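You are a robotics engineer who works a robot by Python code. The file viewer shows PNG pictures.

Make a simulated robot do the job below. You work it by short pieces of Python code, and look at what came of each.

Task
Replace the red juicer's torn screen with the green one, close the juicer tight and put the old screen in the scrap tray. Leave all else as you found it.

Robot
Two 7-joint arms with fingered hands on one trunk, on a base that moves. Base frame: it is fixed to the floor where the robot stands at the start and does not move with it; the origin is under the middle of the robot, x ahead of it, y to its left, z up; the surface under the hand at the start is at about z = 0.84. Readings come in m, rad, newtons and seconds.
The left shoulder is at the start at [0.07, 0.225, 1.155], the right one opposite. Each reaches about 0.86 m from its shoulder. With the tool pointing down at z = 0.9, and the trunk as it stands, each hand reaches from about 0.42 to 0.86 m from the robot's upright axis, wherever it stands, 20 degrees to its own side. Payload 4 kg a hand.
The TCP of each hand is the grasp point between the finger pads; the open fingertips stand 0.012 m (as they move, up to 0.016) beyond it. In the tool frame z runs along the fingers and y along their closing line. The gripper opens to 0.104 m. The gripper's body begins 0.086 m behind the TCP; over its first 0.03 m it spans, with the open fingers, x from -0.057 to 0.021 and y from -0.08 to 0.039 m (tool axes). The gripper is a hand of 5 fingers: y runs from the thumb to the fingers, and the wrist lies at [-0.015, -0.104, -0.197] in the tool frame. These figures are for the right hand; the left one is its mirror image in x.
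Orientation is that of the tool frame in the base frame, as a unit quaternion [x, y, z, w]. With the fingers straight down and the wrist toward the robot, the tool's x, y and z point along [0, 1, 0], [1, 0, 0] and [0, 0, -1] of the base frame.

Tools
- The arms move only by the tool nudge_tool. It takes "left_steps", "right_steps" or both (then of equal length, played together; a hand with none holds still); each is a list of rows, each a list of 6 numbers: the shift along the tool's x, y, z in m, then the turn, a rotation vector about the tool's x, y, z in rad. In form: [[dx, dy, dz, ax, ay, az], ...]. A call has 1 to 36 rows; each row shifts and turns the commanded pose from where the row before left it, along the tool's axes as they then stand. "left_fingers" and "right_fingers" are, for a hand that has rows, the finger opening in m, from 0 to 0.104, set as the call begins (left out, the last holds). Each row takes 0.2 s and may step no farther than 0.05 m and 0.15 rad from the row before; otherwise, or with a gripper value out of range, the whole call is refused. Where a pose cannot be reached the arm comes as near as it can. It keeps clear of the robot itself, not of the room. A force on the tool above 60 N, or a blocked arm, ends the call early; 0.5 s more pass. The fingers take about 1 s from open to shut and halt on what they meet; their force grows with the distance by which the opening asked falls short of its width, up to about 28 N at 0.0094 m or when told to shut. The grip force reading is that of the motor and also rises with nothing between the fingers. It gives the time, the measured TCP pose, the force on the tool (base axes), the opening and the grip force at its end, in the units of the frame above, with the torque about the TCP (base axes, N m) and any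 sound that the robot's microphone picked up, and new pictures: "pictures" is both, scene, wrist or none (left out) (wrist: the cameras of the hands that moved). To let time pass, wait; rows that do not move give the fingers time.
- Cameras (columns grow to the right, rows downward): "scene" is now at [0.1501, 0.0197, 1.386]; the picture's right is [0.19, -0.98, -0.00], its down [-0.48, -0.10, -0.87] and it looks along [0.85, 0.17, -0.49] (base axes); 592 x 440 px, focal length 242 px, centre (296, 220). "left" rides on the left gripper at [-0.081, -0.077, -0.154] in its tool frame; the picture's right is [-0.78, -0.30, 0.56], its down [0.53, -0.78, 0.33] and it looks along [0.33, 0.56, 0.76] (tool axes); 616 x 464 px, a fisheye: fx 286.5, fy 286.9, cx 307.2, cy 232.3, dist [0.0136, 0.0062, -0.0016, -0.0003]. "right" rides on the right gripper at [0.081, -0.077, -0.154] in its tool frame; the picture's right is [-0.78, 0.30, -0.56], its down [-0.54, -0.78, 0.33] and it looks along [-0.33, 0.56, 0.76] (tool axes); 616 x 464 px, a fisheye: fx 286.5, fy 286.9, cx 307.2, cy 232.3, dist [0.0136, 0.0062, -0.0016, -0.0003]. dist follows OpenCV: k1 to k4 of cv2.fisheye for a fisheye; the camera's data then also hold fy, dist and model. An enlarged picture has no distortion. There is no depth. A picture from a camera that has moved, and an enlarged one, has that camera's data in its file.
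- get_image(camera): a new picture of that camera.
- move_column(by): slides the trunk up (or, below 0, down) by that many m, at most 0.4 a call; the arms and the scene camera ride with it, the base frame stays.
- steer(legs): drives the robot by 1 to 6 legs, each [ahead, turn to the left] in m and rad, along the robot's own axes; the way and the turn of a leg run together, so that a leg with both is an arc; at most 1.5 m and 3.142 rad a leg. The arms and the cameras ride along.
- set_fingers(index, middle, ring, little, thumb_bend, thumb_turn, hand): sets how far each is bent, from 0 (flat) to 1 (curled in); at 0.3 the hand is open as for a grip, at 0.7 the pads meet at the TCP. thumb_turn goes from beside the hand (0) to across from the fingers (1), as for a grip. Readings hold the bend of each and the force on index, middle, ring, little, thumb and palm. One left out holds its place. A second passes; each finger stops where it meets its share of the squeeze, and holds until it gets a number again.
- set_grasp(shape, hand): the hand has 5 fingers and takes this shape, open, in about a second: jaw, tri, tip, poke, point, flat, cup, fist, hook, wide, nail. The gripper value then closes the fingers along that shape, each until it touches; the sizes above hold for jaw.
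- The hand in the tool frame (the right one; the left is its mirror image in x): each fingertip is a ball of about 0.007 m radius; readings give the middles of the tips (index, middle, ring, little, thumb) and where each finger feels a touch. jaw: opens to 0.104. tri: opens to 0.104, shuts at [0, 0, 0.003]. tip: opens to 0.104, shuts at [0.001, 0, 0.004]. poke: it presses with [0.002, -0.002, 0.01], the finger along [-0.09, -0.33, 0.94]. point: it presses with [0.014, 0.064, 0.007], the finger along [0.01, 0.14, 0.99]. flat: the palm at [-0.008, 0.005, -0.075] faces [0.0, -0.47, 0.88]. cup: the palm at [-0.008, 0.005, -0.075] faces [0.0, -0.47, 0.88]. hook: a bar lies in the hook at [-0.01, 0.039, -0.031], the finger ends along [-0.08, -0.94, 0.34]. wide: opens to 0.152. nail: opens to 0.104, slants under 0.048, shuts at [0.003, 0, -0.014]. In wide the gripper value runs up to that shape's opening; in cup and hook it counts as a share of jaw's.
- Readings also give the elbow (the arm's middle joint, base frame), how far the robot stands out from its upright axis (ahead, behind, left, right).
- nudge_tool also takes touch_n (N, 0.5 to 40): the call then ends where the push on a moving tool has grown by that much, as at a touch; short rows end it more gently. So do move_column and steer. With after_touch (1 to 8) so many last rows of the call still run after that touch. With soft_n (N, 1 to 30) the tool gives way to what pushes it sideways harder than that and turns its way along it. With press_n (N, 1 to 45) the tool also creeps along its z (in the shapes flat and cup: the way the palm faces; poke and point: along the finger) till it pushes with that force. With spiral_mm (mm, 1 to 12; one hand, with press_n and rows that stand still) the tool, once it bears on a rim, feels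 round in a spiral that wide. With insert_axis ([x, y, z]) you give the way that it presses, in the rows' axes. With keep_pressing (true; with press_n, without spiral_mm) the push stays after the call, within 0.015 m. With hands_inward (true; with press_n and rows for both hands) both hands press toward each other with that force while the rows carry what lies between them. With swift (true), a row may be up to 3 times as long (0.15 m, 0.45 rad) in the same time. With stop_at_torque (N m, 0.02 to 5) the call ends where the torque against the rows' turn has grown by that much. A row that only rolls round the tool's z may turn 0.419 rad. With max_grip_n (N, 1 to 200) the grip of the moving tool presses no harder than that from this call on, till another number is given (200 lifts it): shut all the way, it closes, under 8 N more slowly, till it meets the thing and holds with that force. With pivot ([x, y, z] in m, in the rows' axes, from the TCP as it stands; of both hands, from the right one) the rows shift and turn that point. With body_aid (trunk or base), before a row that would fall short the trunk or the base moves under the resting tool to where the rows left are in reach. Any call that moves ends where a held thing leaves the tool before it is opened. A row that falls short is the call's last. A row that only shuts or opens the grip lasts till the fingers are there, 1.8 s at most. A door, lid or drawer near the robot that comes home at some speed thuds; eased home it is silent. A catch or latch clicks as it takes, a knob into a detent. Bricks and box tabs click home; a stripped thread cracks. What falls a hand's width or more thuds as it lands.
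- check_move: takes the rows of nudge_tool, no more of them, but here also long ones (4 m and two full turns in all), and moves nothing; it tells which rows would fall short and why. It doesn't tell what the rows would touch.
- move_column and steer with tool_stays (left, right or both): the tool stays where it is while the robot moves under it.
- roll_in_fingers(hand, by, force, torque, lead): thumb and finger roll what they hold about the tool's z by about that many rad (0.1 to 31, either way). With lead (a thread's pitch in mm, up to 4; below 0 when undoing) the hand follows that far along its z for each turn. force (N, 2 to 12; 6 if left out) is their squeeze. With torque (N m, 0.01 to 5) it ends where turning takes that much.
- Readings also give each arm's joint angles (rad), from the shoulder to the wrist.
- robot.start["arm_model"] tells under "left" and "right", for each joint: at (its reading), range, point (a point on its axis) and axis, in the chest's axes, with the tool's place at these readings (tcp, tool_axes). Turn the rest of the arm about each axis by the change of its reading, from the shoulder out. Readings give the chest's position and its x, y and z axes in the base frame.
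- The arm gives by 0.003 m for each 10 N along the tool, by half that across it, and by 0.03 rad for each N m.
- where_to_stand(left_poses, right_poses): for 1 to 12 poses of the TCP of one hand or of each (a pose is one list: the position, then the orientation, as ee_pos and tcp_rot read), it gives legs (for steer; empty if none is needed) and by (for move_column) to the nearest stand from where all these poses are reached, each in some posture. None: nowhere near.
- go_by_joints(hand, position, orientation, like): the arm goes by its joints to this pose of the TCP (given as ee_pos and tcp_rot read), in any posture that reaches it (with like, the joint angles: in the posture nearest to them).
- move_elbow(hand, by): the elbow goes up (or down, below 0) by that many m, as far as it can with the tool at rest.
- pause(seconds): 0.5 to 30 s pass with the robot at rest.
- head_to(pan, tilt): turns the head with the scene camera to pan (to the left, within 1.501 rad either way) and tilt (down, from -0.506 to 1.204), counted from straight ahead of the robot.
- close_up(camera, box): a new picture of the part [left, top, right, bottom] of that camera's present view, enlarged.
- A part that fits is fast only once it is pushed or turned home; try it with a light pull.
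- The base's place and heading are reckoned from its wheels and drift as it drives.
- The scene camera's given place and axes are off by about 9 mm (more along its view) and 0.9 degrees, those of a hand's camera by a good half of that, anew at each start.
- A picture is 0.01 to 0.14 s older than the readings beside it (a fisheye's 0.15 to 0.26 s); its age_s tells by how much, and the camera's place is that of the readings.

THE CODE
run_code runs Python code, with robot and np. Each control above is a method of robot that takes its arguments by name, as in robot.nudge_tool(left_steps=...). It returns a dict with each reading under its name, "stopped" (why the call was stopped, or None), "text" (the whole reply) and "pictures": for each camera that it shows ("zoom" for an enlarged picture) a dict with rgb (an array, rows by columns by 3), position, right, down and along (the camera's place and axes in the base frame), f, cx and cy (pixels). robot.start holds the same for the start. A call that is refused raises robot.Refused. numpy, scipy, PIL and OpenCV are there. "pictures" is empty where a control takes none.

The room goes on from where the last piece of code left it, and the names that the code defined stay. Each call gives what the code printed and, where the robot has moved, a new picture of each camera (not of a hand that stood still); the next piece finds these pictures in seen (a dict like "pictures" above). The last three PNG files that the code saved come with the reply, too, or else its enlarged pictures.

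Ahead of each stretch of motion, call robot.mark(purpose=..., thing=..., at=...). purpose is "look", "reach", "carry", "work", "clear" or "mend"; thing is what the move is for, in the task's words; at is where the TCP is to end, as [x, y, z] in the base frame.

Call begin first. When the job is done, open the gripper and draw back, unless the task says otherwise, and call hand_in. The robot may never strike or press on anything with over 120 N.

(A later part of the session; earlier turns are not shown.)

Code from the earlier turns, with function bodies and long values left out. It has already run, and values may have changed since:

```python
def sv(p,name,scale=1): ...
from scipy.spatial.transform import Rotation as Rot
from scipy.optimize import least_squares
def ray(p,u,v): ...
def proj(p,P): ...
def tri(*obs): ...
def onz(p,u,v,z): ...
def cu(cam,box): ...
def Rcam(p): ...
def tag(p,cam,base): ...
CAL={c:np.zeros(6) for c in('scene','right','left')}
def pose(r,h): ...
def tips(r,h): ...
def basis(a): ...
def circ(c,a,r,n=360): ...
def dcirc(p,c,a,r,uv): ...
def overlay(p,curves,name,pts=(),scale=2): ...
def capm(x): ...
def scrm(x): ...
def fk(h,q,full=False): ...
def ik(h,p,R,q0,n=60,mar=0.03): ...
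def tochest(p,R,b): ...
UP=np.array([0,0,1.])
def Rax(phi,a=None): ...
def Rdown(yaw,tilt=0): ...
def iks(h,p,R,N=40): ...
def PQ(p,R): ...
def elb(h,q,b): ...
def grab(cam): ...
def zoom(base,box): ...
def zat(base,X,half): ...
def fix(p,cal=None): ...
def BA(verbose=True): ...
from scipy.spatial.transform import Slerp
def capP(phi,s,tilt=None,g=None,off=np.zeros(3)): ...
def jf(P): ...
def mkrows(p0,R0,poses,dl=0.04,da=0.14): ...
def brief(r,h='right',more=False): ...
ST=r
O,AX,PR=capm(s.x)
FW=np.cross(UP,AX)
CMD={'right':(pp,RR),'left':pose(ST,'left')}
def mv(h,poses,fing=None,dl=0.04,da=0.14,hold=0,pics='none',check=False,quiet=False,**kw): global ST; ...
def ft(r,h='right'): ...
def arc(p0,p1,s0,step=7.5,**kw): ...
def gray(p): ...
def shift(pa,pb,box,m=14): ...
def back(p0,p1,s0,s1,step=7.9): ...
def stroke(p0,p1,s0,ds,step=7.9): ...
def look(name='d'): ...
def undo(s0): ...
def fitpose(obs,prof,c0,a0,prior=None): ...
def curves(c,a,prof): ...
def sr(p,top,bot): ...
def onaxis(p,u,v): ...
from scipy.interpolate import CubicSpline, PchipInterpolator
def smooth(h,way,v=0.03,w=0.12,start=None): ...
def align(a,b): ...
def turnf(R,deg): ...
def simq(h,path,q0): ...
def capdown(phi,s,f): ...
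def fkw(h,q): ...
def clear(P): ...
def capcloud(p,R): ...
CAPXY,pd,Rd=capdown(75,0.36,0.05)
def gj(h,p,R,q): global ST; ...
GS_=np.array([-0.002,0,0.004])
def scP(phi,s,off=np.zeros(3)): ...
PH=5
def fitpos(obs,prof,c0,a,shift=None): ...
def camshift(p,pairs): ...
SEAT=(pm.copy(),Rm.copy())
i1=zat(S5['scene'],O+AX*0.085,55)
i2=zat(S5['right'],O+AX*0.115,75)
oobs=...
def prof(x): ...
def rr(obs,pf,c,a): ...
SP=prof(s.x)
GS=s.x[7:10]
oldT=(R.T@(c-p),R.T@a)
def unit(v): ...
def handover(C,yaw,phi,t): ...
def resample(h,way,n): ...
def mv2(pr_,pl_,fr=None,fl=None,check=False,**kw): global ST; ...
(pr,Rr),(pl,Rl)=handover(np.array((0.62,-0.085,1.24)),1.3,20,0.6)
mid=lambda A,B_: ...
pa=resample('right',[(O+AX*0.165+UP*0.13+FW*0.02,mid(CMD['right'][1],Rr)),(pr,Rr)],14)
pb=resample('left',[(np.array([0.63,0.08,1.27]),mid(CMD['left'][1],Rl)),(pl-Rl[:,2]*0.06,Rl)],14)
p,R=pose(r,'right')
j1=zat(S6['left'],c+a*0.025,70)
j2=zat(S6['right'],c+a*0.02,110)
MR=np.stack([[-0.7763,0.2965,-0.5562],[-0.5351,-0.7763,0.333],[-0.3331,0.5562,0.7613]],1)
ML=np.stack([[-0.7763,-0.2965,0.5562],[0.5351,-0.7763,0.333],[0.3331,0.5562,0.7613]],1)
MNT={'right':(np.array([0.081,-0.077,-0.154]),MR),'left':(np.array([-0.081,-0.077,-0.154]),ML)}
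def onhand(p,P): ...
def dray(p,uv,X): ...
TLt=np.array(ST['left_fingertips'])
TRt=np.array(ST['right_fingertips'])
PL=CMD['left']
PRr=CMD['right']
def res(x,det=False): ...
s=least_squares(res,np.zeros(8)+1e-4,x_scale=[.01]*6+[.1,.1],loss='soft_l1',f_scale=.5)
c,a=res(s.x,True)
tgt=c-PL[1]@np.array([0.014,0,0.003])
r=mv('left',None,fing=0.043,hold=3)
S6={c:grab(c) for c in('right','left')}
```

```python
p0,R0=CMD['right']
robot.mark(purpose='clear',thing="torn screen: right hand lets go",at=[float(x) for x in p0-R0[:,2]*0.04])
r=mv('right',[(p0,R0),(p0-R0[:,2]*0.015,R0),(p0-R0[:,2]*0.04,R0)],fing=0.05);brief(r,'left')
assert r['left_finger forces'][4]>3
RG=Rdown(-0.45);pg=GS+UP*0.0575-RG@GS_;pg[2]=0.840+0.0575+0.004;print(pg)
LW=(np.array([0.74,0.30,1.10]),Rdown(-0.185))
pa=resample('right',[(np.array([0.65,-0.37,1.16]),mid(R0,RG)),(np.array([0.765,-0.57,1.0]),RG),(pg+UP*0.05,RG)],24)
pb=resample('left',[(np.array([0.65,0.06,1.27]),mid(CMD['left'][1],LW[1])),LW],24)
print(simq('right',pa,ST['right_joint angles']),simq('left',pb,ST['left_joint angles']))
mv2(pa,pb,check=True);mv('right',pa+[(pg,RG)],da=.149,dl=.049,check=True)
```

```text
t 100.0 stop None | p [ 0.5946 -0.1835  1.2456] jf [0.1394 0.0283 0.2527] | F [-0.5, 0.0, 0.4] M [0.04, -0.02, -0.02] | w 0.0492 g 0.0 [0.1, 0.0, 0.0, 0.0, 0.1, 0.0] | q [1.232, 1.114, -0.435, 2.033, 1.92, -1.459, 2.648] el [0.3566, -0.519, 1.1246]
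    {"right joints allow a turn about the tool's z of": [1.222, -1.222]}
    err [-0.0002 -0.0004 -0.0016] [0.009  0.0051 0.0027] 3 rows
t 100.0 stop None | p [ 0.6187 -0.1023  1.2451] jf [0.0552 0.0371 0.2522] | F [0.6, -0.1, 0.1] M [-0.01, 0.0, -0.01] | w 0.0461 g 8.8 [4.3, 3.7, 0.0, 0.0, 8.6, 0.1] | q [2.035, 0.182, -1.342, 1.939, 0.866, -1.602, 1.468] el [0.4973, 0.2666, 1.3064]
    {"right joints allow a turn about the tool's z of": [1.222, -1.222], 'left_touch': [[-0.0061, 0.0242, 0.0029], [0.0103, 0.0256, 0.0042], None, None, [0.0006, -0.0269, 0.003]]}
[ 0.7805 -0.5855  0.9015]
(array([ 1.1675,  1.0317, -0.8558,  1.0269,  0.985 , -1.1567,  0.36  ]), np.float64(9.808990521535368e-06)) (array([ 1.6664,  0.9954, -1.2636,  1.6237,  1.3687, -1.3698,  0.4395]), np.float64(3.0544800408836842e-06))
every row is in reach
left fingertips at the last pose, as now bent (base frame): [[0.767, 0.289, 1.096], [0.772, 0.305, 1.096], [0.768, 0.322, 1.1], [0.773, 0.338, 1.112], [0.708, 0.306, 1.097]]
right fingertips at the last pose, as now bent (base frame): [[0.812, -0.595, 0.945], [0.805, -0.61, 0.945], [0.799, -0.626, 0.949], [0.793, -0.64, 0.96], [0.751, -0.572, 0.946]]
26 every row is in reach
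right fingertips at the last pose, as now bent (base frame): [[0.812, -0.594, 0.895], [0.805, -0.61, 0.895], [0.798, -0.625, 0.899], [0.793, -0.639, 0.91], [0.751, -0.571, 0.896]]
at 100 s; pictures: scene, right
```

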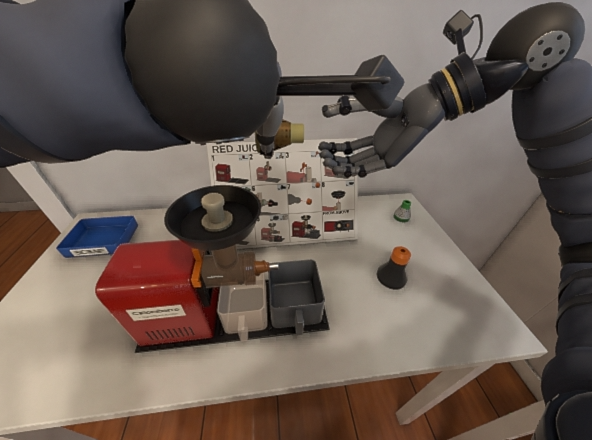

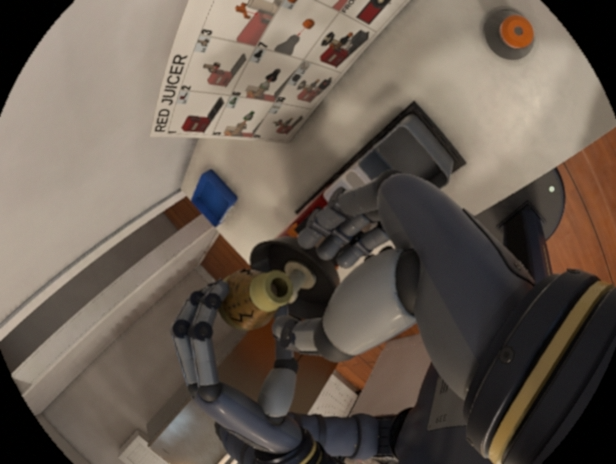

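```python
robot.mark(purpose='reach',thing="green screen",at=[float(x) for x in pg])
r=mv2(pa,pb)
S7={c:grab(c) for c in('scene','right','left')}
k1=zat(S7['scene'],GS+UP*0.065,40);k2=zat(S7['right'],GS+UP*0.04,60)
overlay(k1,curves(GS,UP,SP),'o1.png',tips(r,'right'));overlay(onhand(k2,CMD['right']),curves(GS,UP,SP),'o2.png',CMD['right'][0]+np.array(r['right_fingertips'])@CMD['right'][1].T)
```

```text
t 105.5 stop None | p [ 0.7819 -0.5864  0.9502] jf [ 0.5012  0.2863 -0.0427] | F [-0.5, -0.2, 0.0] M [0.01, 0.01, -0.01] | w 0.0492 g 0.1 [0.0, 0.1, 0.0, 0.0, 0.1, 0.1] | q [1.168, 1.025, -0.864, 1.007, 0.991, -1.143, 0.356] el [0.3795, -0.4979, 1.098]
    {"left joints allow a turn about the tool's z of": [1.745, -2.443], "right joints allow a turn about the tool's z of": [1.222, -0.698]}
    err [ 0.0014 -0.0009 -0.0013] [ 0.0061  0.0015 -0.0019]
t 105.5 stop None | p [0.7409 0.2999 1.1008] jf [-0.3626  0.0835  0.1079] | F [0.2, 0.9, -0.1] M [0.0, -0.02, 0.02] | w 0.0461 g 9.0 [4.3, 3.7, 0.0, 0.1, 8.5, 0.1] | q [1.648, 0.993, -1.244, 1.623, 1.354, -1.372, 0.438] el [0.4024, 0.4928, 1.1786]
    {"left joints allow a turn about the tool's z of": [1.745, -2.443], "right joints allow a turn about the tool's z of": [1.222, -0.698], 'left_touch': [[-0.0047, 0.025, 0.0031], [0.0107, 0.026, 0.0041], None, None, [-0.0001, -0.0275, 0.0027]]}
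    err [ 0.0009 -0.0001  0.0008] [ 0.0026 -0.0031  0.0052]
at 105 s; pictures: scene, right, left, o1.png, o2.png
```

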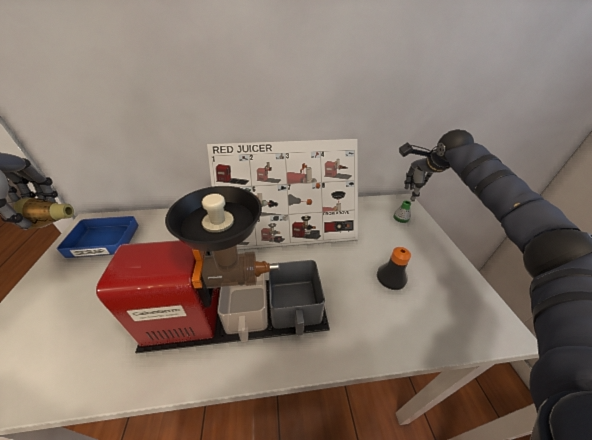

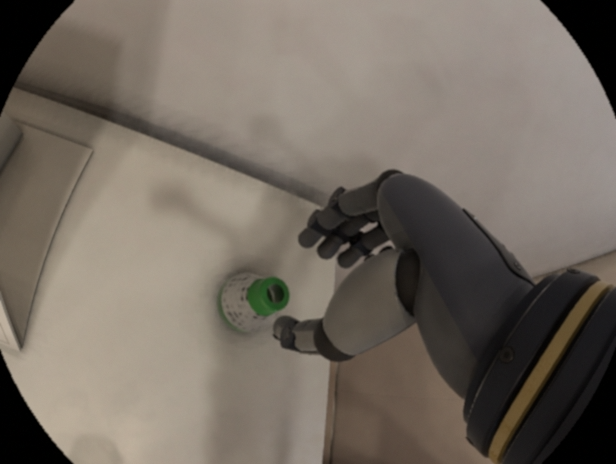

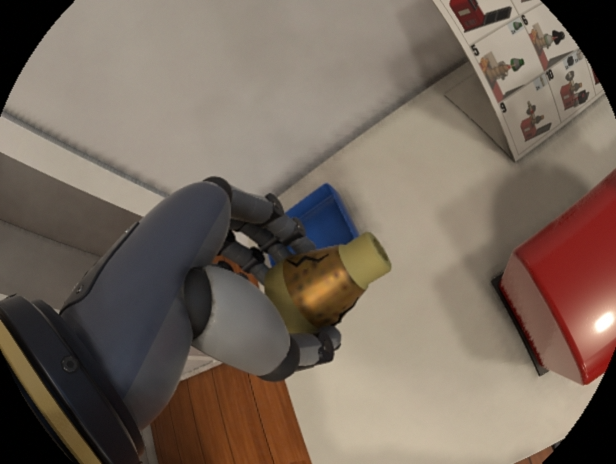

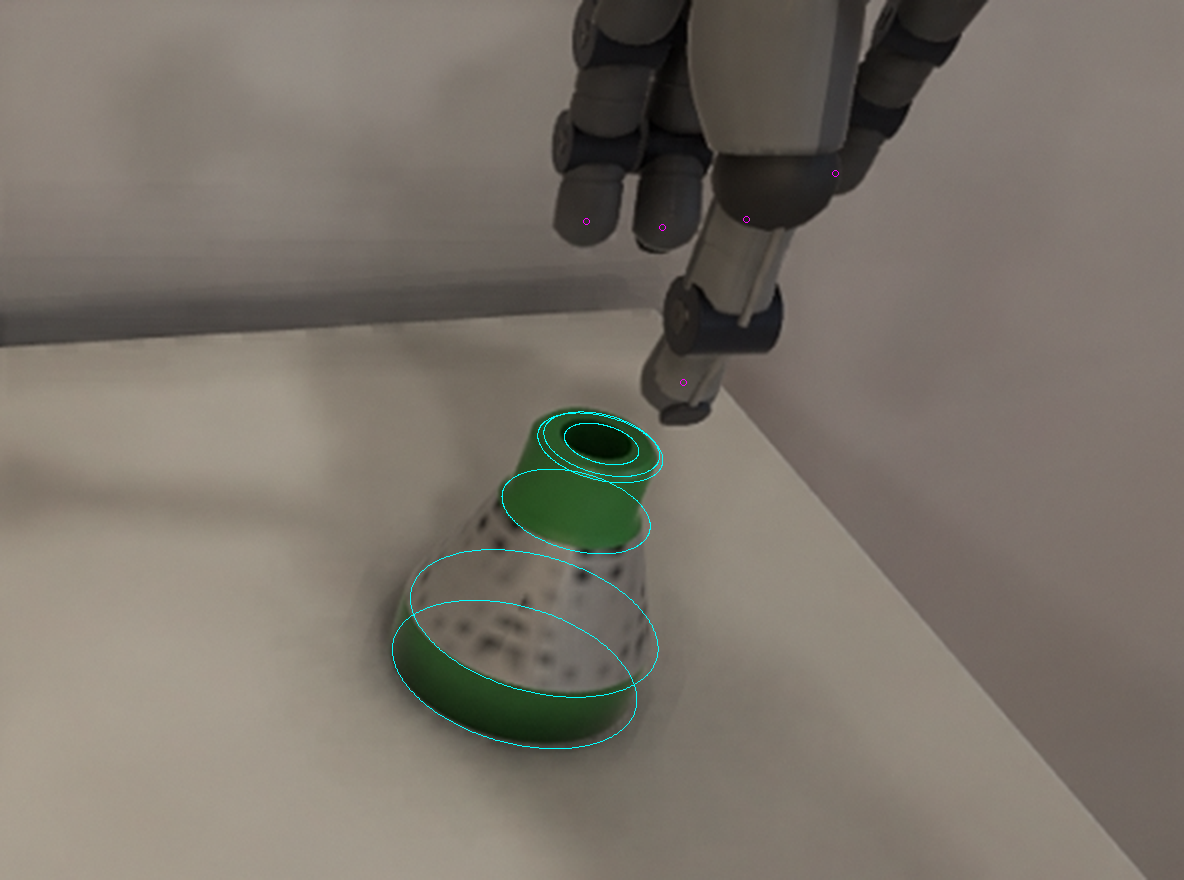

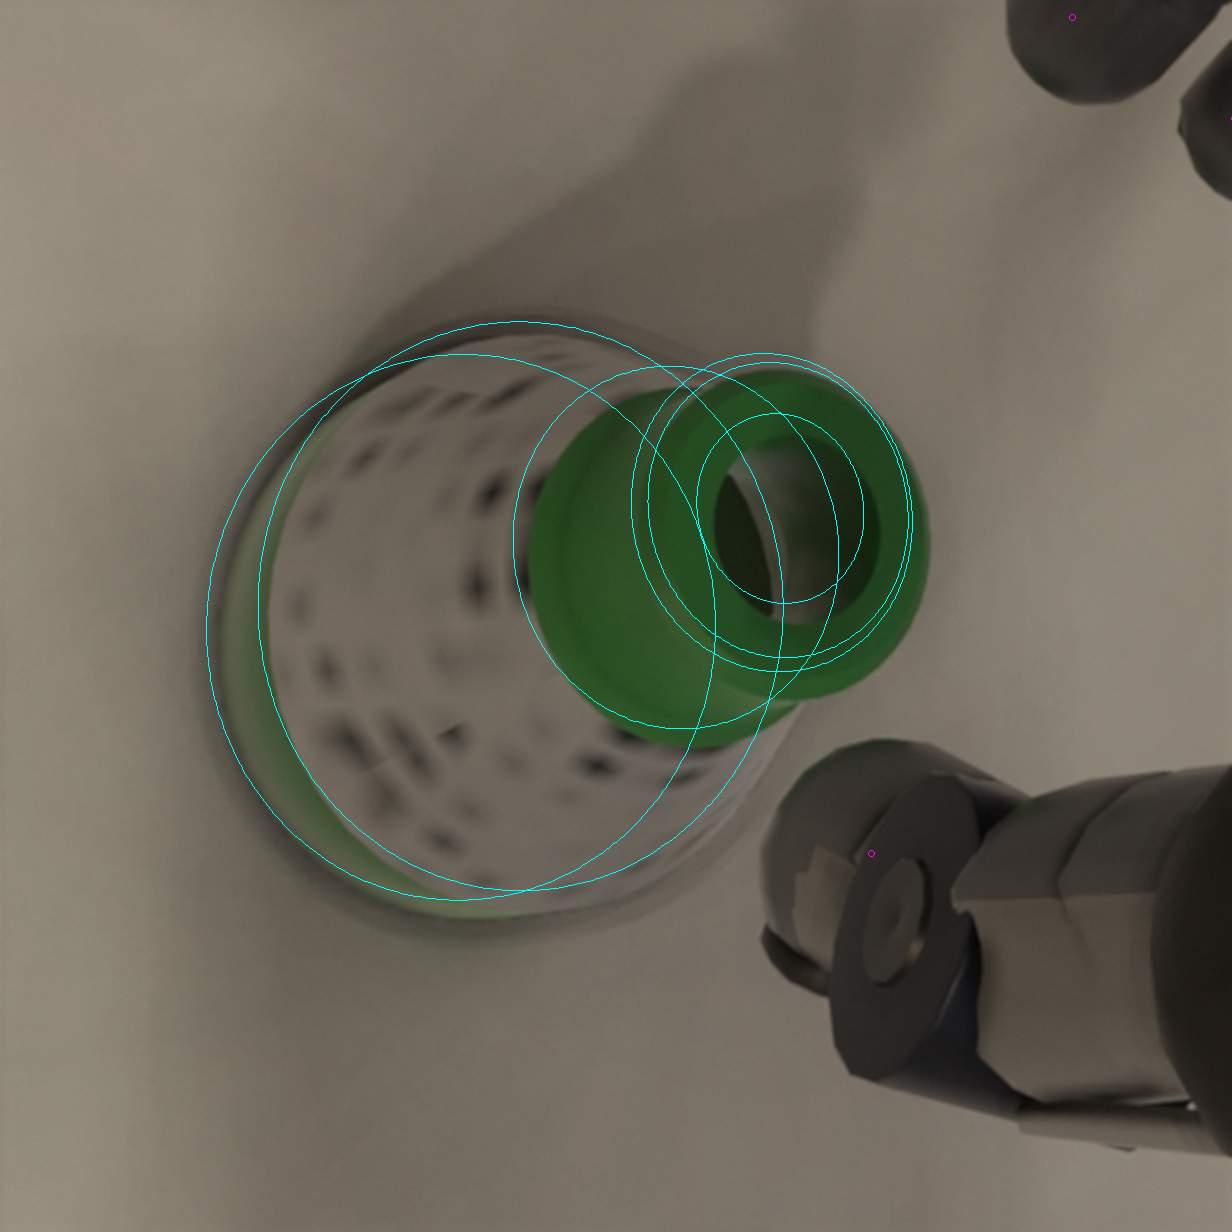

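```python
CAL['right'][3]-=0.001
P=CMD['right'];T=P[0]+np.array(ST['right_fingertips'])@P[1].T
sh=camshift(k1,[((293,108),T[0]),((333,109),T[1])]);print(sh)
K2=onhand(k2,P)
obs=[(k1,'H',[(281,217),(300,229),(318,222),(298,210)]),(k1,'A',[(197,325),(225,358),(275,371)]),(k1,'B',[(205,302),(240,335),(290,346)]),
(K2,'H',[(357,262),(394,217),(440,268),(402,312)]),(K2,'D',[(464,272),(392,184),(398,349)]),(K2,'C',[(264,282),(290,212),(345,373),(285,342)]),(K2,'B',[(134,305),(160,225),(165,385),(225,443)]),(K2,'A',[(111,320),(160,425),(235,458)])]
c=fitpos(obs,SP,GS,UP,{id(k1):sh});print(c,c-GS)
pg=c+UP*0.0565-RG@GS_;print(pg)
r=mv('right',smooth('right',[(pg+UP*0.025,RG),(pg,RG)],v=0.014))
r=mv('right',None,fing=0.009,hold=3);ft(r);print(r['right_fingertips'])
S7={c:grab(c) for c in('scene','right')}
k3=zat(S7['scene'],GS+UP*0.045,35);k4=zat(S7['right'],GS+UP*0.035,75)
```

```text
[-0.0006  0.0001 -0.001 ]
res mm [1.6 0.1 1.5 0.1 0.5 0.1 0.8 1.2 0.1 0.5 0.2 0.6 0.2 0.6 0.1 0.  1.1 0.1 0.1 0.2 0.3 0.2 0.1 1.8 0.4 0.4 0.9 0.3]
[ 0.7782 -0.5874  0.8437] [-0.0014 -0.0001  0.0003]
[ 0.7791 -0.5856  0.9042]
t 106.7 stop None | p [ 0.7798 -0.5875  0.9015] jf [ 0.5026  0.2845 -0.0914] | F [-0.1, 0.7, -0.4] M [-0.01, 0.0, 0.04] | w 0.0492 g 0.0 [0.0, 0.0, 0.0, 0.1, 0.0, 0.1] | q [1.07, 1.019, -0.86, 0.997, 0.99, -1.047, 0.377] el [0.3744, -0.498, 1.0792]
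    {"right joints allow a turn about the tool's z of": [1.222, -0.698]}
    err [ 0.0007 -0.0019 -0.0027] [ 0.0061  0.0015 -0.0019] 4 rows
t 108.0 stop None | p [ 0.7802 -0.5873  0.9019] jf [ 0.5024  0.2848 -0.091 ] | F [0.1, -1.1, 1.2] M [0.0, 0.01, -0.01] | w 0.0206 g 19.4 [12.1, 4.4, 0.0, 0.1, 15.9, 0.0] | q [1.072, 1.018, -0.86, 0.997, 0.99, -1.047, 0.377] el [0.3744, -0.498, 1.0792]
    {"right joints allow a turn about the tool's z of": [1.222, -0.698], 'right_mean force': [0.15, -0.11, 0.29], 'right_touch': [[0.005, 0.0143, 0.0038], [-0.0084, 0.0124, 0.0029], None, None, [0.0009, -0.0109, 0.0018]]}
    err [ 0.0011 -0.0017 -0.0023] [ 0.0055 -0.0013 -0.0019] 3 rows
    F(a,f,u) [0.1 0.2 0.3] M(a,f,u) [-0.01 -0.   -0.01] touch [[0.005, 0.0143, 0.0038], [-0.0084, 0.0124, 0.0029], None, None, [0.0009, -0.0109, 0.0018]]
[[0.0051, 0.0193, 0.0041], [-0.0118, 0.0168, 0.0028], [-0.0271, 0.013, 0.0003], [-0.0436, 0.0148, -0.0119], [-0.0003, -0.0163, 0.0018]]
at 108 s; pictures: scene, right, 186_zoom.png, 187_zoom.png
```

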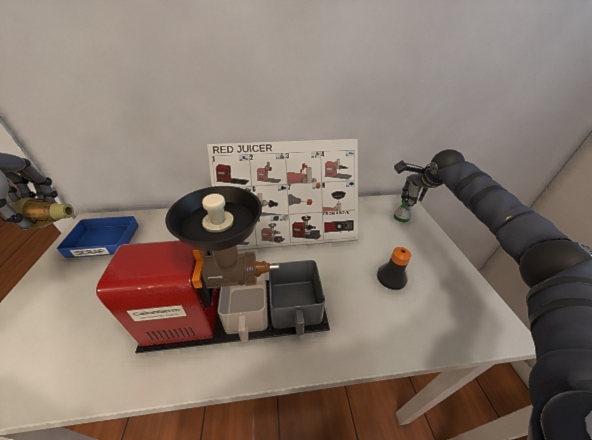

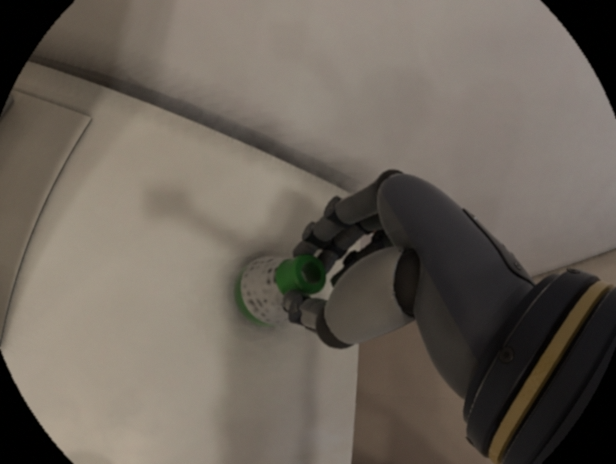

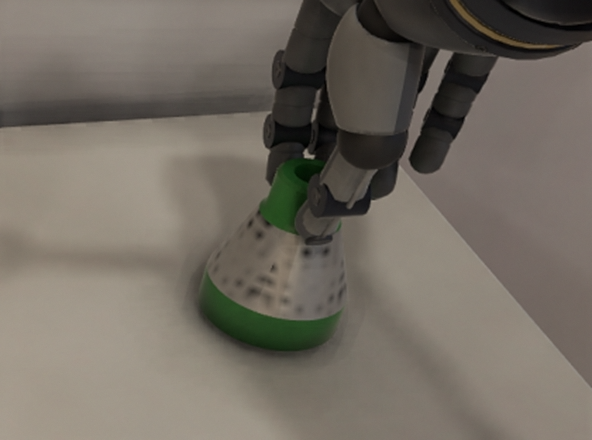

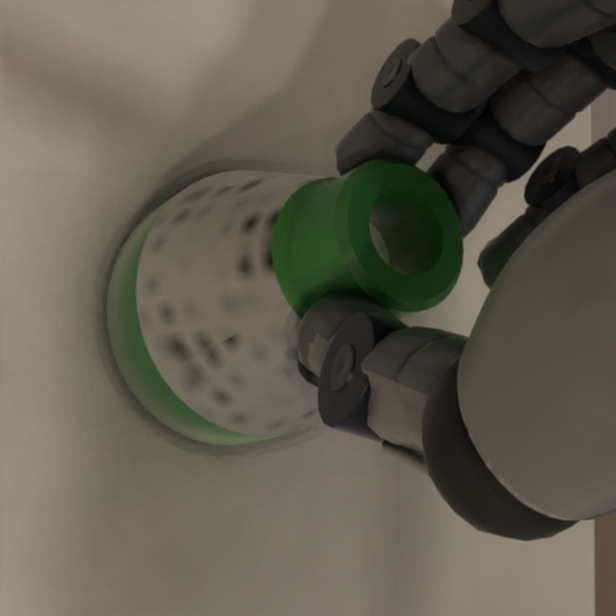

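```python
RS=scP(PH,0)[1]
PRE=(SEAT[0]+AX*0.078,SEAT[1])
sl=Slerp([0,1],Rot.from_matrix([RG,SEAT[1]]))
way=[(pg+UP*0.04,RG),(np.array([0.73,-0.52,1.03]),sl(0.15).as_matrix()),(np.array([0.62,-0.35,1.07]),sl(0.6).as_matrix()),(SEAT[0]+AX*0.125+UP*0.02,sl(0.97).as_matrix()),PRE]
path=smooth('right',way,v=0.028,w=0.115)
print(simq('right',path,ST['right_joint angles']))
def scloud(p,R): return np.vstack([circ(p+R@(oldT[0]+oldT[1]*s_),R@oldT[1],r_,16) for s_,r_ in SP.values()])
print(np.array([clear(scloud(*P)) for P in path]).min(0),min(np.linalg.norm(scloud(*P)-(CAPXY+UP*0.106),axis=1).min() for P in path))
mv('right',path+[SEAT],da=.149,dl=.049,check=True)
```

```text
(array([ 0.5535,  1.4219, -0.6904,  2.1536,  2.0877, -0.8503,  2.0948]), np.float64(1.1116668527202836e-05))
[0.0282 0.0129 0.0703 0.0278] 0.07959524333019766
24 every row is in reach
right fingertips at the last pose, as now bent (base frame): [[0.588, -0.103, 0.973], [0.57, -0.101, 0.974], [0.554, -0.101, 0.976], [0.537, -0.11, 0.973], [0.579, -0.104, 1.008]]
at 108 s; pictures: scene
```

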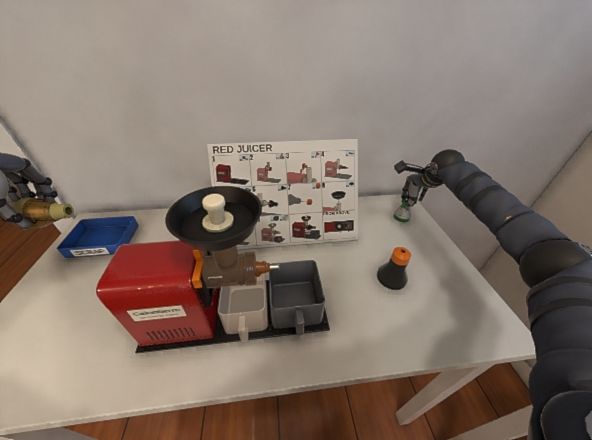

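```python
robot.mark(purpose='carry',thing="green screen",at=[float(x) for x in SEAT[0]])
r=mv('right',path,da=.149,dl=.049);ft(r)
S8={c:grab(c) for c in('scene','right')}
m1=zat(S8['scene'],O+AX*0.08,55);m2=zat(S8['right'],O+AX*0.075,80)
P=CMD['right'];c,a=P[0]+P[1]@oldT[0],P[1]@oldT[1]
DR=dict(M=(0.014,0.0318),I=(0.014,0.028),T=(-0.004,0.033),P=(0.062,0.0065))
overlay(m1,curves(c,a,SP)+curves(O,AX,DR),'o1.png',P[0]+np.array(r['right_fingertips'])@P[1].T);overlay(onhand(m2,P),curves(c,a,SP)+curves(O,AX,DR),'o2.png',P[0]+np.array(r['right_fingertips'])@P[1].T)
```

```text
t 113.0 stop None | p [ 0.5658 -0.1815  0.9906] jf [ 0.1428 -0.0004 -0.0023] | F [-0.3, 0.1, -0.9] M [-0.01, 0.02, -0.05] | w 0.0177 g 17.7 [13.4, 7.2, 0.1, 0.0, 12.9, 0.1] | q [0.602, 1.429, -0.757, 2.15, 2.1, -0.831, 2.079] el [0.2486, -0.5517, 1.1169]
    {"right joints allow a turn about the tool's z of": [1.571, -0.698], 'right_touch': [[0.0045, 0.014, 0.0041], [-0.0074, 0.0122, 0.0038], None, None, [-0.0014, -0.0118, 0.0033]]}
    err [ 0.0007  0.0005 -0.0011] [ 0.0029 -0.0003 -0.0027] 22 rows
    F(a,f,u) [-0.  -0.3 -0.9] M(a,f,u) [-0.02 -0.01 -0.05] touch [[0.0045, 0.014, 0.0041], [-0.0074, 0.0122, 0.0038], None, None, [-0.0014, -0.0118, 0.0033]]
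at 113 s; pictures: scene, right, o1.png, o2.png
```

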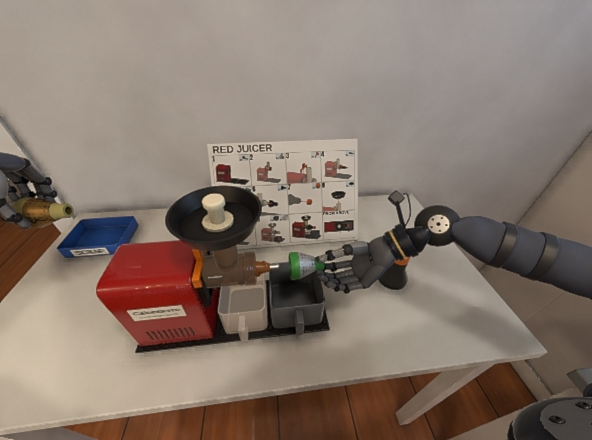

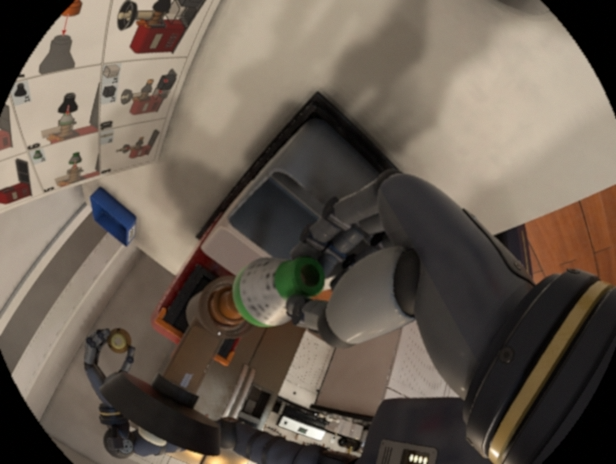

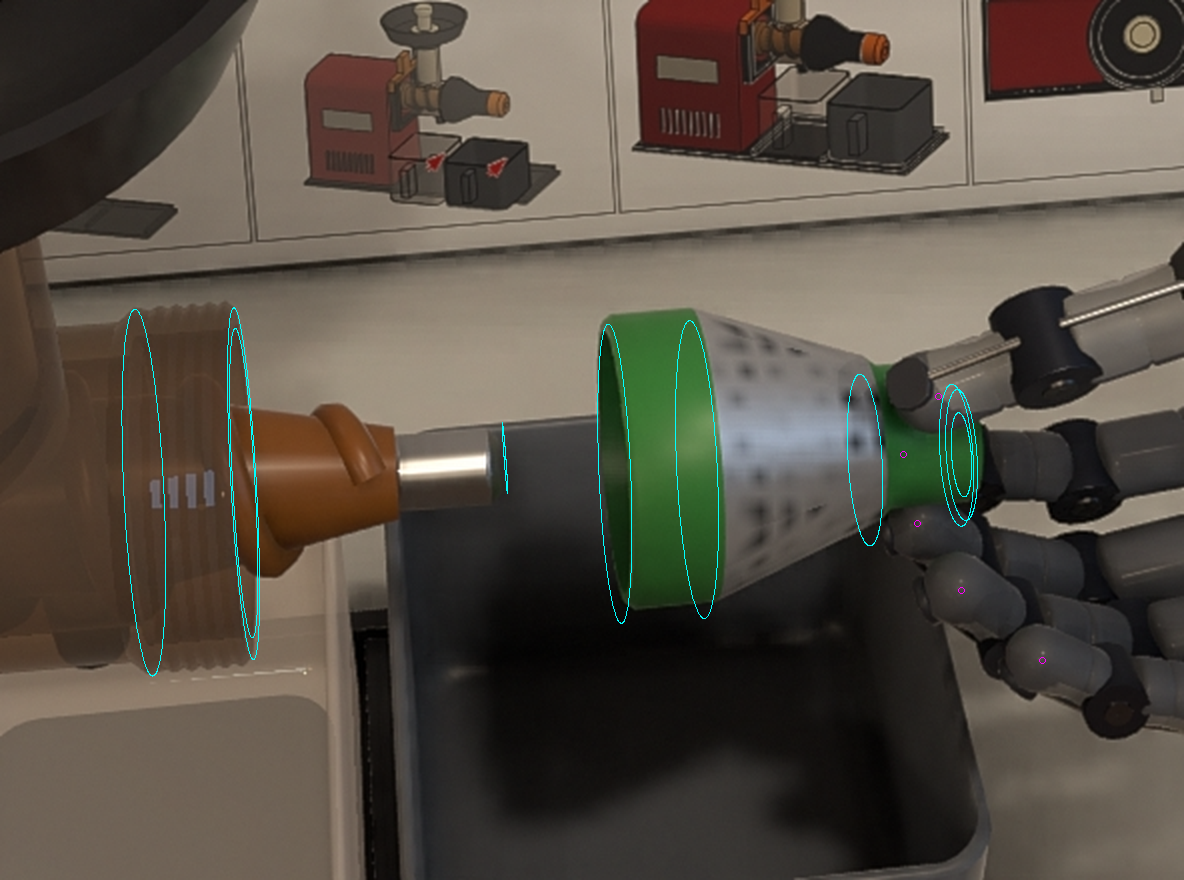

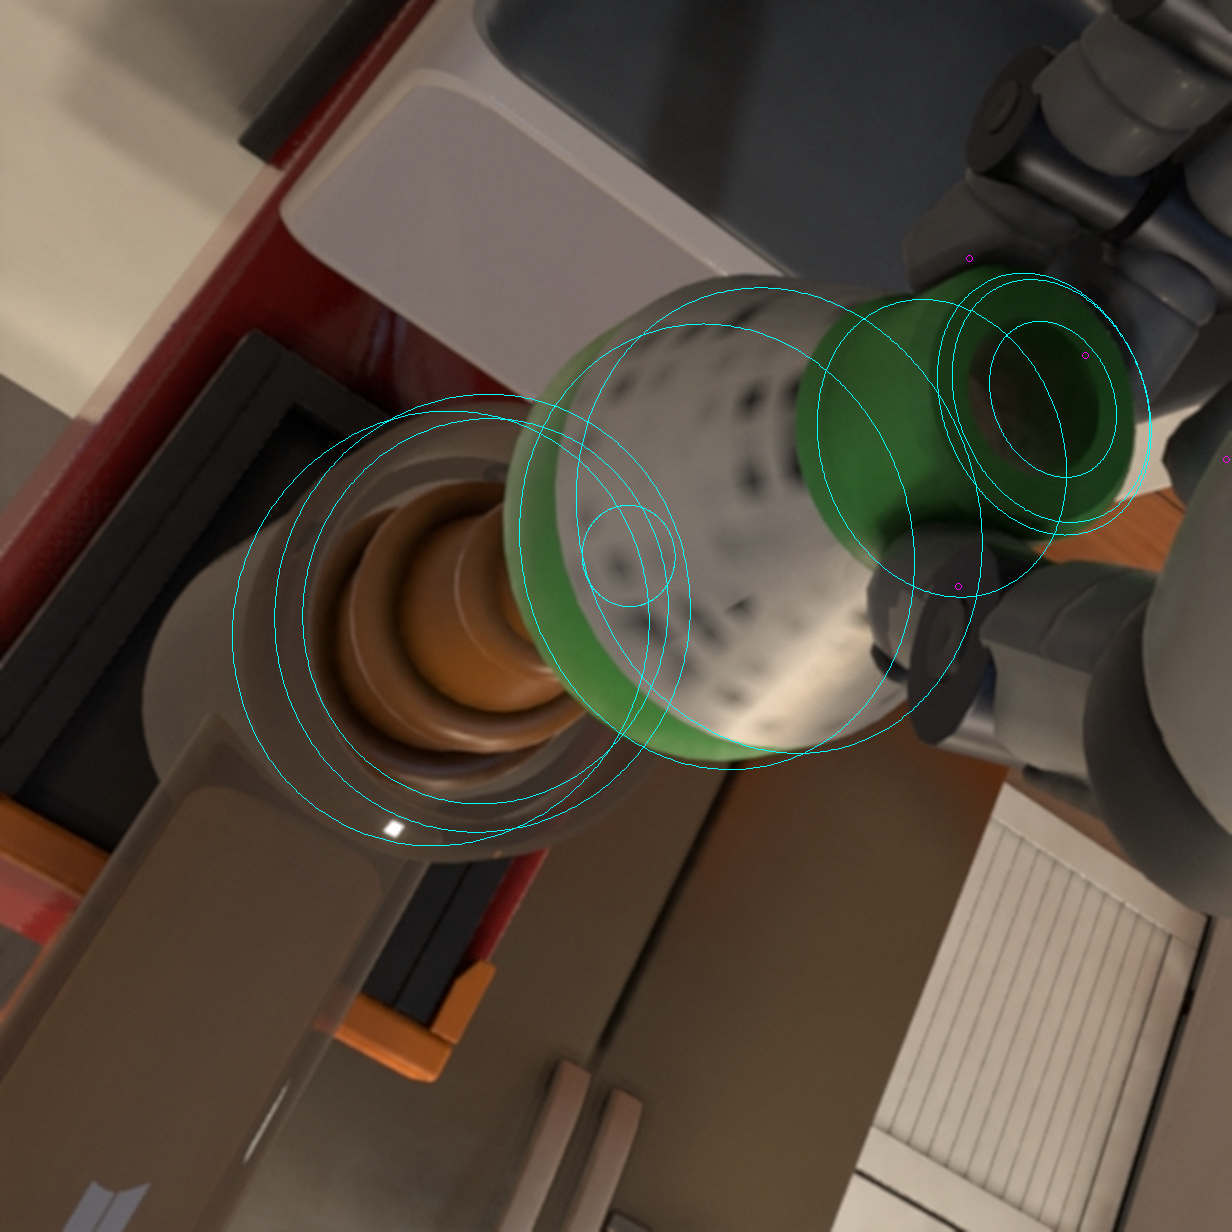

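```python
def half(l): return [(u/2-.5,v/2-.5) for u,v in l]
DR=dict(M=(0.014,0.0322),I=(0.014,0.028),T=(-0.004,0.033),P=(0.059,0.007),P0=(0.043,0.007))
def joint(P,ft_,sc,hc,sobs,hobs,sdr,hdr,stips,T0,prof=None,neck=None):
    prof=prof or SP;H=onhand(hc,P);tp=P[0]+np.array(ft_)@P[1].T
    def res(x,det=False):
        c=P[0]+P[1]@(T0[0]+x[:3]);a=P[1]@unit(T0[1]+[x[3],x[4],0]);Od=O+x[5:8]
        Sx=dict(sc);Sx['position']=sc['position']+x[8:11]
        out=rr([(Sx,k,v) for k,v in sobs]+[(H,k,v) for k,v in hobs],prof,c,a)+rr([(Sx,k,v) for k,v in sdr]+[(H,k,v) for k,v in hdr],DR,Od,AX)
        for uv,i in stips: out+=list(dray(Sx,uv,tp[i])*0.5)
        out+=list(x[:3]/0.004)+list(x[3:5]/0.06)+list(x[5:8]/0.004)+list(x[8:11]/0.003)
        return (c,a,Od) if det else out
    s=least_squares(res,np.zeros(11)+1e-4,x_scale=[.01]*3+[.1,.1]+[.01]*6,loss='soft_l1',f_scale=.5,max_nfev=30);print(s.x,np.round(s.fun[:-11],1))
    c,a,Od=res(s.x,True);T=(P[1].T@(c-P[0]),P[1].T@a)
    d=c-Od;print('in tool',T,'| wide end rel. drum axis (s,f,u)',np.round([d@AX,d@FW,d[2]],4),'tilt f,u deg',np.round(np.degrees([a@FW,a[2]]),2),'| drum',jf(Od))
    return T,Od
newT,Od=joint(P,ST['right_fingertips'],m1,m2,
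 [('A',half([(608,315),(597,430),(626,450),(632,607)])),('B',half([(695,310),(722,450),(712,598)])),('C',half([(872,365),(885,450),(888,508)])),('E',half([(983,450)]))],
 [('A',half([(503,520),(517,430),(555,660),(620,730),(720,762)])),('B',half([(556,490),(575,590),(640,690),(750,745),(575,380)])),('C',half([(797,420),(815,350),(830,520),(870,565)])),('H',half([(970,390),(1020,319),(1100,410),(1045,475)])),('D',half([(1135,420),(1000,265)]))],
 [('M',half([(235,307),(256,660),(244,480)])),('P',half([(488,430),(492,505)])),('P0',half([(398,434),(401,512)]))],
 [('T',half([(243,640),(280,770),(350,835),(300,490)])),('M',half([(490,858),(600,815)]))],
 [((481,296),2),((523,330),3)],oldT)
P1=(SEAT[0]+AX*0.085+UP*0.006,SEAT[1])
oldT2,Od2=joint(P1,[[0.0067,0.016,0.0043],[-0.0111,0.015,0.0042],[-0.0282,0.009,0],[-0.043,0.0116,-0.0112],[0,-0.016,0.0033]],i1,i2,
 [(k,v) for p,k,v in oobs if p is i1],[(k,v) for p,k,v in oobs if p is i2],
 [('M',[(101,153),(108,332),(100,240)]),('P',[(229,216),(231,252)]),('P0',[(181,218),(183,255)])],
 [('T',[(9,370),(25,440),(65,480),(40,295)]),('M',[(130,494),(190,478)])],[((483,273),2),((524,307),3)],oldT)
```

```text
[ 0.0026  0.     -0.001   0.001  -0.0188 -0.0022  0.0005  0.0009  0.0011 -0.0003 -0.0016] [ 0.   1.2  1.2  0.4  0.2  0.6  0.5  0.3  0.2  0.6  0.2  0.1  0.4  1.3  0.4  0.2  0.2  0.1  0.3  0.2  1.   0.   0.2  0.4  0.2  0.1  0.4  0.   0.1  0.1  0.2
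  0.8  0.2  1.8  0.3  0.2  0.2  0.6  0.1  0.4  0.2  0.8  1.5  0.2  0.2 -0.1  0.2  0.2  0.2  0. ]
in tool (array([-0.0004, -0.    ,  0.0604]), array([-0.0122,  0.0412, -0.9991])) | wide end rel. drum axis (s,f,u) [ 0.083   0.0007 -0.0024] tilt f,u deg [-0.24 -2.16] | drum [[-0.0001 -0.0023  0.0009]]
[ 0.0008 -0.0019 -0.0007  0.0049 -0.004  -0.0038  0.0003  0.0011 -0.0012  0.     -0.0011] [ 0.3  0.6  0.4  1.5  0.1  0.5  0.7  0.   0.4  0.1  0.4  0.4  0.1  0.3  0.5  0.   0.2  0.   0.5  0.3  0.1  0.1  0.3  0.1  0.3  0.2  0.1  0.2  0.1  0.   0.3
  0.2  0.9  0.4  0.9  1.   1.3  0.2  0.   0.1  0.6  1.9  0.  -0.3 -0.2 -0.2 -0.5  0.3 -0.5]
in tool (array([-0.0022, -0.0019,  0.0607]), array([-0.0083,  0.0559, -0.9984])) | wide end rel. drum axis (s,f,u) [0.0892 0.0002 0.0051] tilt f,u deg [ 0.06 -2.98] | drum [[ 0.0004 -0.0037  0.0011]]
at 113 s; pictures: none, as the robot has not moved
```

```python
COR=-FW*0.0007+UP*0.0015
r=mv('right',smooth('right',[(SEAT[0]+COR+AX*0.05,SEAT[1]),(SEAT[0]+COR+AX*0.02,SEAT[1])],v=0.015));ft(r)
robot.mark(purpose='work',thing="green screen: push it home",at=[float(x) for x in SEAT[0]])
r=mv('right',[(SEAT[0]+COR-AX*0.006,SEAT[1])],dl=0.002,touch_n=4);ft(r)
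S8={c:grab(c) for c in('scene','right')}
m3=zat(S8['scene'],O+AX*0.06,50);m4=zat(S8['right'],O+AX*0.04,80)
```

```text
t 114.3 stop None | p [ 0.5754 -0.1245  0.9951] jf [ 0.085  -0.0014  0.0022] | F [0.5, -1.0, -0.2] M [-0.01, 0.0, -0.02] | w 0.0168 g 16.2 [13.8, 6.9, 0.0, 0.1, 13.5, 0.1] | q [0.747, 1.25, -0.85, 2.194, 1.848, -0.846, 2.37] el [0.2956, -0.534, 1.0784]
    {"right joints allow a turn about the tool's z of": [1.571, -6.283], 'right_touch': [[0.0061, 0.0148, 0.0042], [-0.0073, 0.0121, 0.0033], None, None, [0.0011, -0.0122, 0.0025]]}
    err [0.0004 0.0003 0.0019] [0.0029 0.0026 0.0029] 4 rows
    F(a,f,u) [ 0.9  0.7 -0.2] M(a,f,u) [ 0.   -0.01 -0.02] touch [[0.0061, 0.0148, 0.0042], [-0.0073, 0.0121, 0.0033], None, None, [0.0011, -0.0122, 0.0025]]
t 117.4 stop None | p [ 0.5807 -0.0996  0.9929] jf [ 0.0595 -0.0007  0.    ] | F [-1.0, -0.5, -0.1] M [-0.02, -0.02, -0.01] | w 0.017 g 17.9 [14.1, 4.9, 0.0, 0.1, 14.6, 0.1] | q [0.784, 1.164, -0.88, 2.196, 1.744, -0.857, 2.477] el [0.3164, -0.5181, 1.0636]
    {"right joints allow a turn about the tool's z of": [1.571, -6.283], 'right_touch': [[0.0049, 0.0137, 0.0047], [-0.0069, 0.0117, 0.003], None, None, [0.0002, -0.0116, 0.0029]]}
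    err [ 0.0009 -0.0003 -0.0003] [ 0.003   0.0011 -0.0013] 13 rows
    F(a,f,u) [ 0.7 -0.9 -0.1] M(a,f,u) [ 0.02 -0.02 -0.01] touch [[0.0049, 0.0137, 0.0047], [-0.0069, 0.0117, 0.003], None, None, [0.0002, -0.0116, 0.0029]]
at 117 s; pictures: scene, right, 201_zoom.png, 202_zoom.png
```

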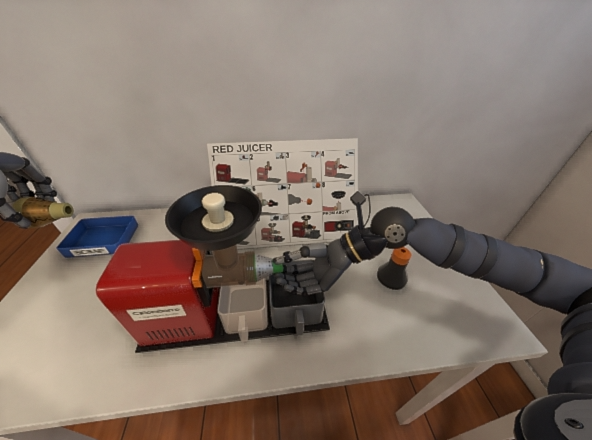

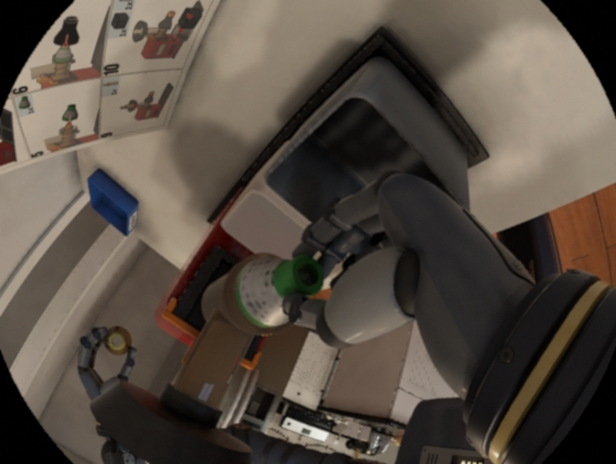

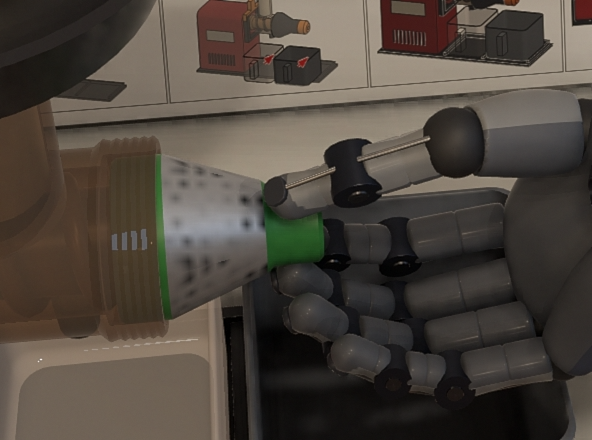

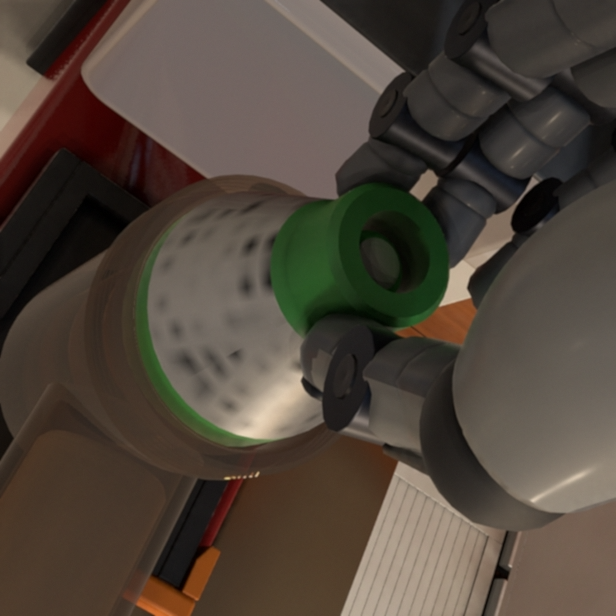

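```python
CM0=CMD['right']
r=mv('right',[(SEAT[0]+COR-AX*0.016,SEAT[1])],dl=0.0012,touch_n=4);ft(r)
S8={c:grab(c) for c in('scene','right')}
m5=zat(S8['scene'],O+AX*0.06,50);m6=zat(S8['right'],O+AX*0.04,80)
```

```text
t 119.1 stop stopped in row 6 (right hand): the force on the tool changed by as much as was asked; the commanded pose now lies on the row's line, as far along as the tool got | p [ 0.5819 -0.0969  0.9953] jf [ 0.0566 -0.      0.0024] | F [-3.1, -2.7, 0.1] M [-0.01, 0.02, 0.01] | w 0.017 g 20.2 [15.7, 6.1, 0.1, 0.0, 17.7, 0.1] | q [0.789, 1.152, -0.883, 2.196, 1.73, -0.86, 2.491] el [0.321, -0.5197, 1.0593]
    {"right joints allow a turn about the tool's z of": [1.571, -6.283], 'stopped in row 6 (right hand)': "the force on the tool changed by as much as was asked; the commanded pose now lies on the row's line, as far along as the tool got", 'right_touch': [[0.0051, 0.0137, 0.0041], [-0.0067, 0.0121, 0.0025], None, None, [0.0011, -0.0113, 0.0027]]}
    err [0. 0. 0.] [0. 0. 0.] 9 rows
    F(a,f,u) [ 3.2 -2.6  0.1] M(a,f,u) [-0.02 -0.01  0.01] touch [[0.0051, 0.0137, 0.0041], [-0.0067, 0.0121, 0.0025], None, None, [0.0011, -0.0113, 0.0027]]
at 119 s; pictures: scene, 207_zoom.png, 208_zoom.png
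```

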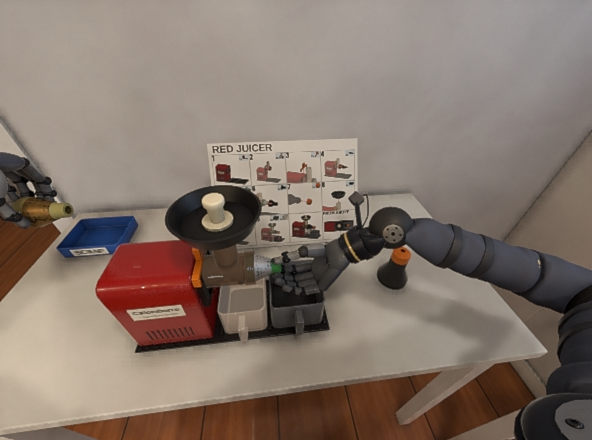

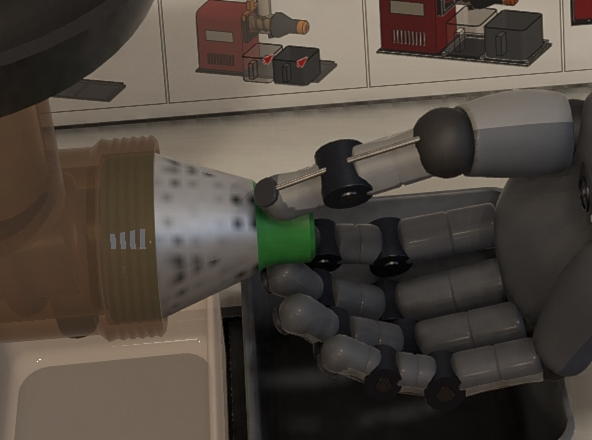

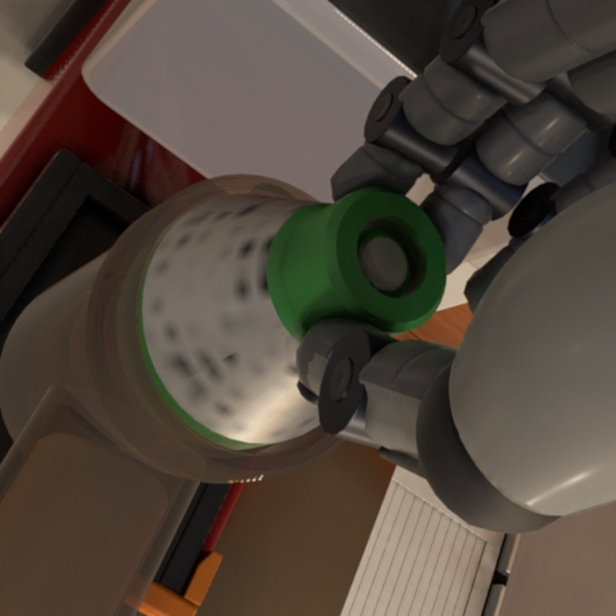

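```python
p0,R0=CMD['right'];R0=SEAT[1];CMD['right']=(p0,R0)
r=mv('right',[(p0-AX*0.0035,R0)],dl=0.002,hold=3);ft(r)
S8={c:grab(c) for c in('scene','right')}
m7=zat(S8['scene'],O+AX*0.06,50);m8=zat(S8['right'],O+AX*0.04,80)
print({k:shift(m5,m7,b).tolist() for k,b in dict(sheet=(190,15,330,100),drum=(50,310,105,350),thread=(100,130,165,160),screen=(175,200,245,300),cup=(15,350,225,425)).items()})
```

```text
t 120.5 stop None | p [ 0.5808 -0.0968  0.9934] jf [ 0.0567 -0.0011  0.0005] | F [-3.8, -4.3, 0.7] M [0.0, -0.03, 0.01] | w 0.0159 g 22.0 [17.5, 5.4, 0.0, 0.1, 20.1, 0.0] | q [0.792, 1.148, -0.885, 2.197, 1.724, -0.864, 2.501] el [0.3216, -0.5182, 1.0601]
    {"right joints allow a turn about the tool's z of": [1.571, -6.283], 'right_mean force': [-3.46, -5.26, 0.15], 'right_touch': [[0.0069, 0.0132, 0.0031], [-0.0072, 0.0115, 0.0034], None, None, [0.0006, -0.012, 0.0033]]}
    err [-0.0017 -0.0033 -0.0019] [ 0.0016  0.0012 -0.0015] 5 rows
    F(a,f,u) [ 5.8 -2.4  0.2] M(a,f,u) [0.03 0.01 0.01] touch [[0.0069, 0.0132, 0.0031], [-0.0072, 0.0115, 0.0034], None, None, [0.0006, -0.012, 0.0033]]
{'sheet': [-1.02, 0.05, 1.0], 'drum': [-1.22, -0.55, 1.0], 'thread': [-1.97, -0.29, 1.0], 'screen': [-3.21, 0.16, 0.99], 'cup': [-1.3, 0.05, 1.0]}
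at 120 s; pictures: scene, 213_zoom.png, 214_zoom.png
```

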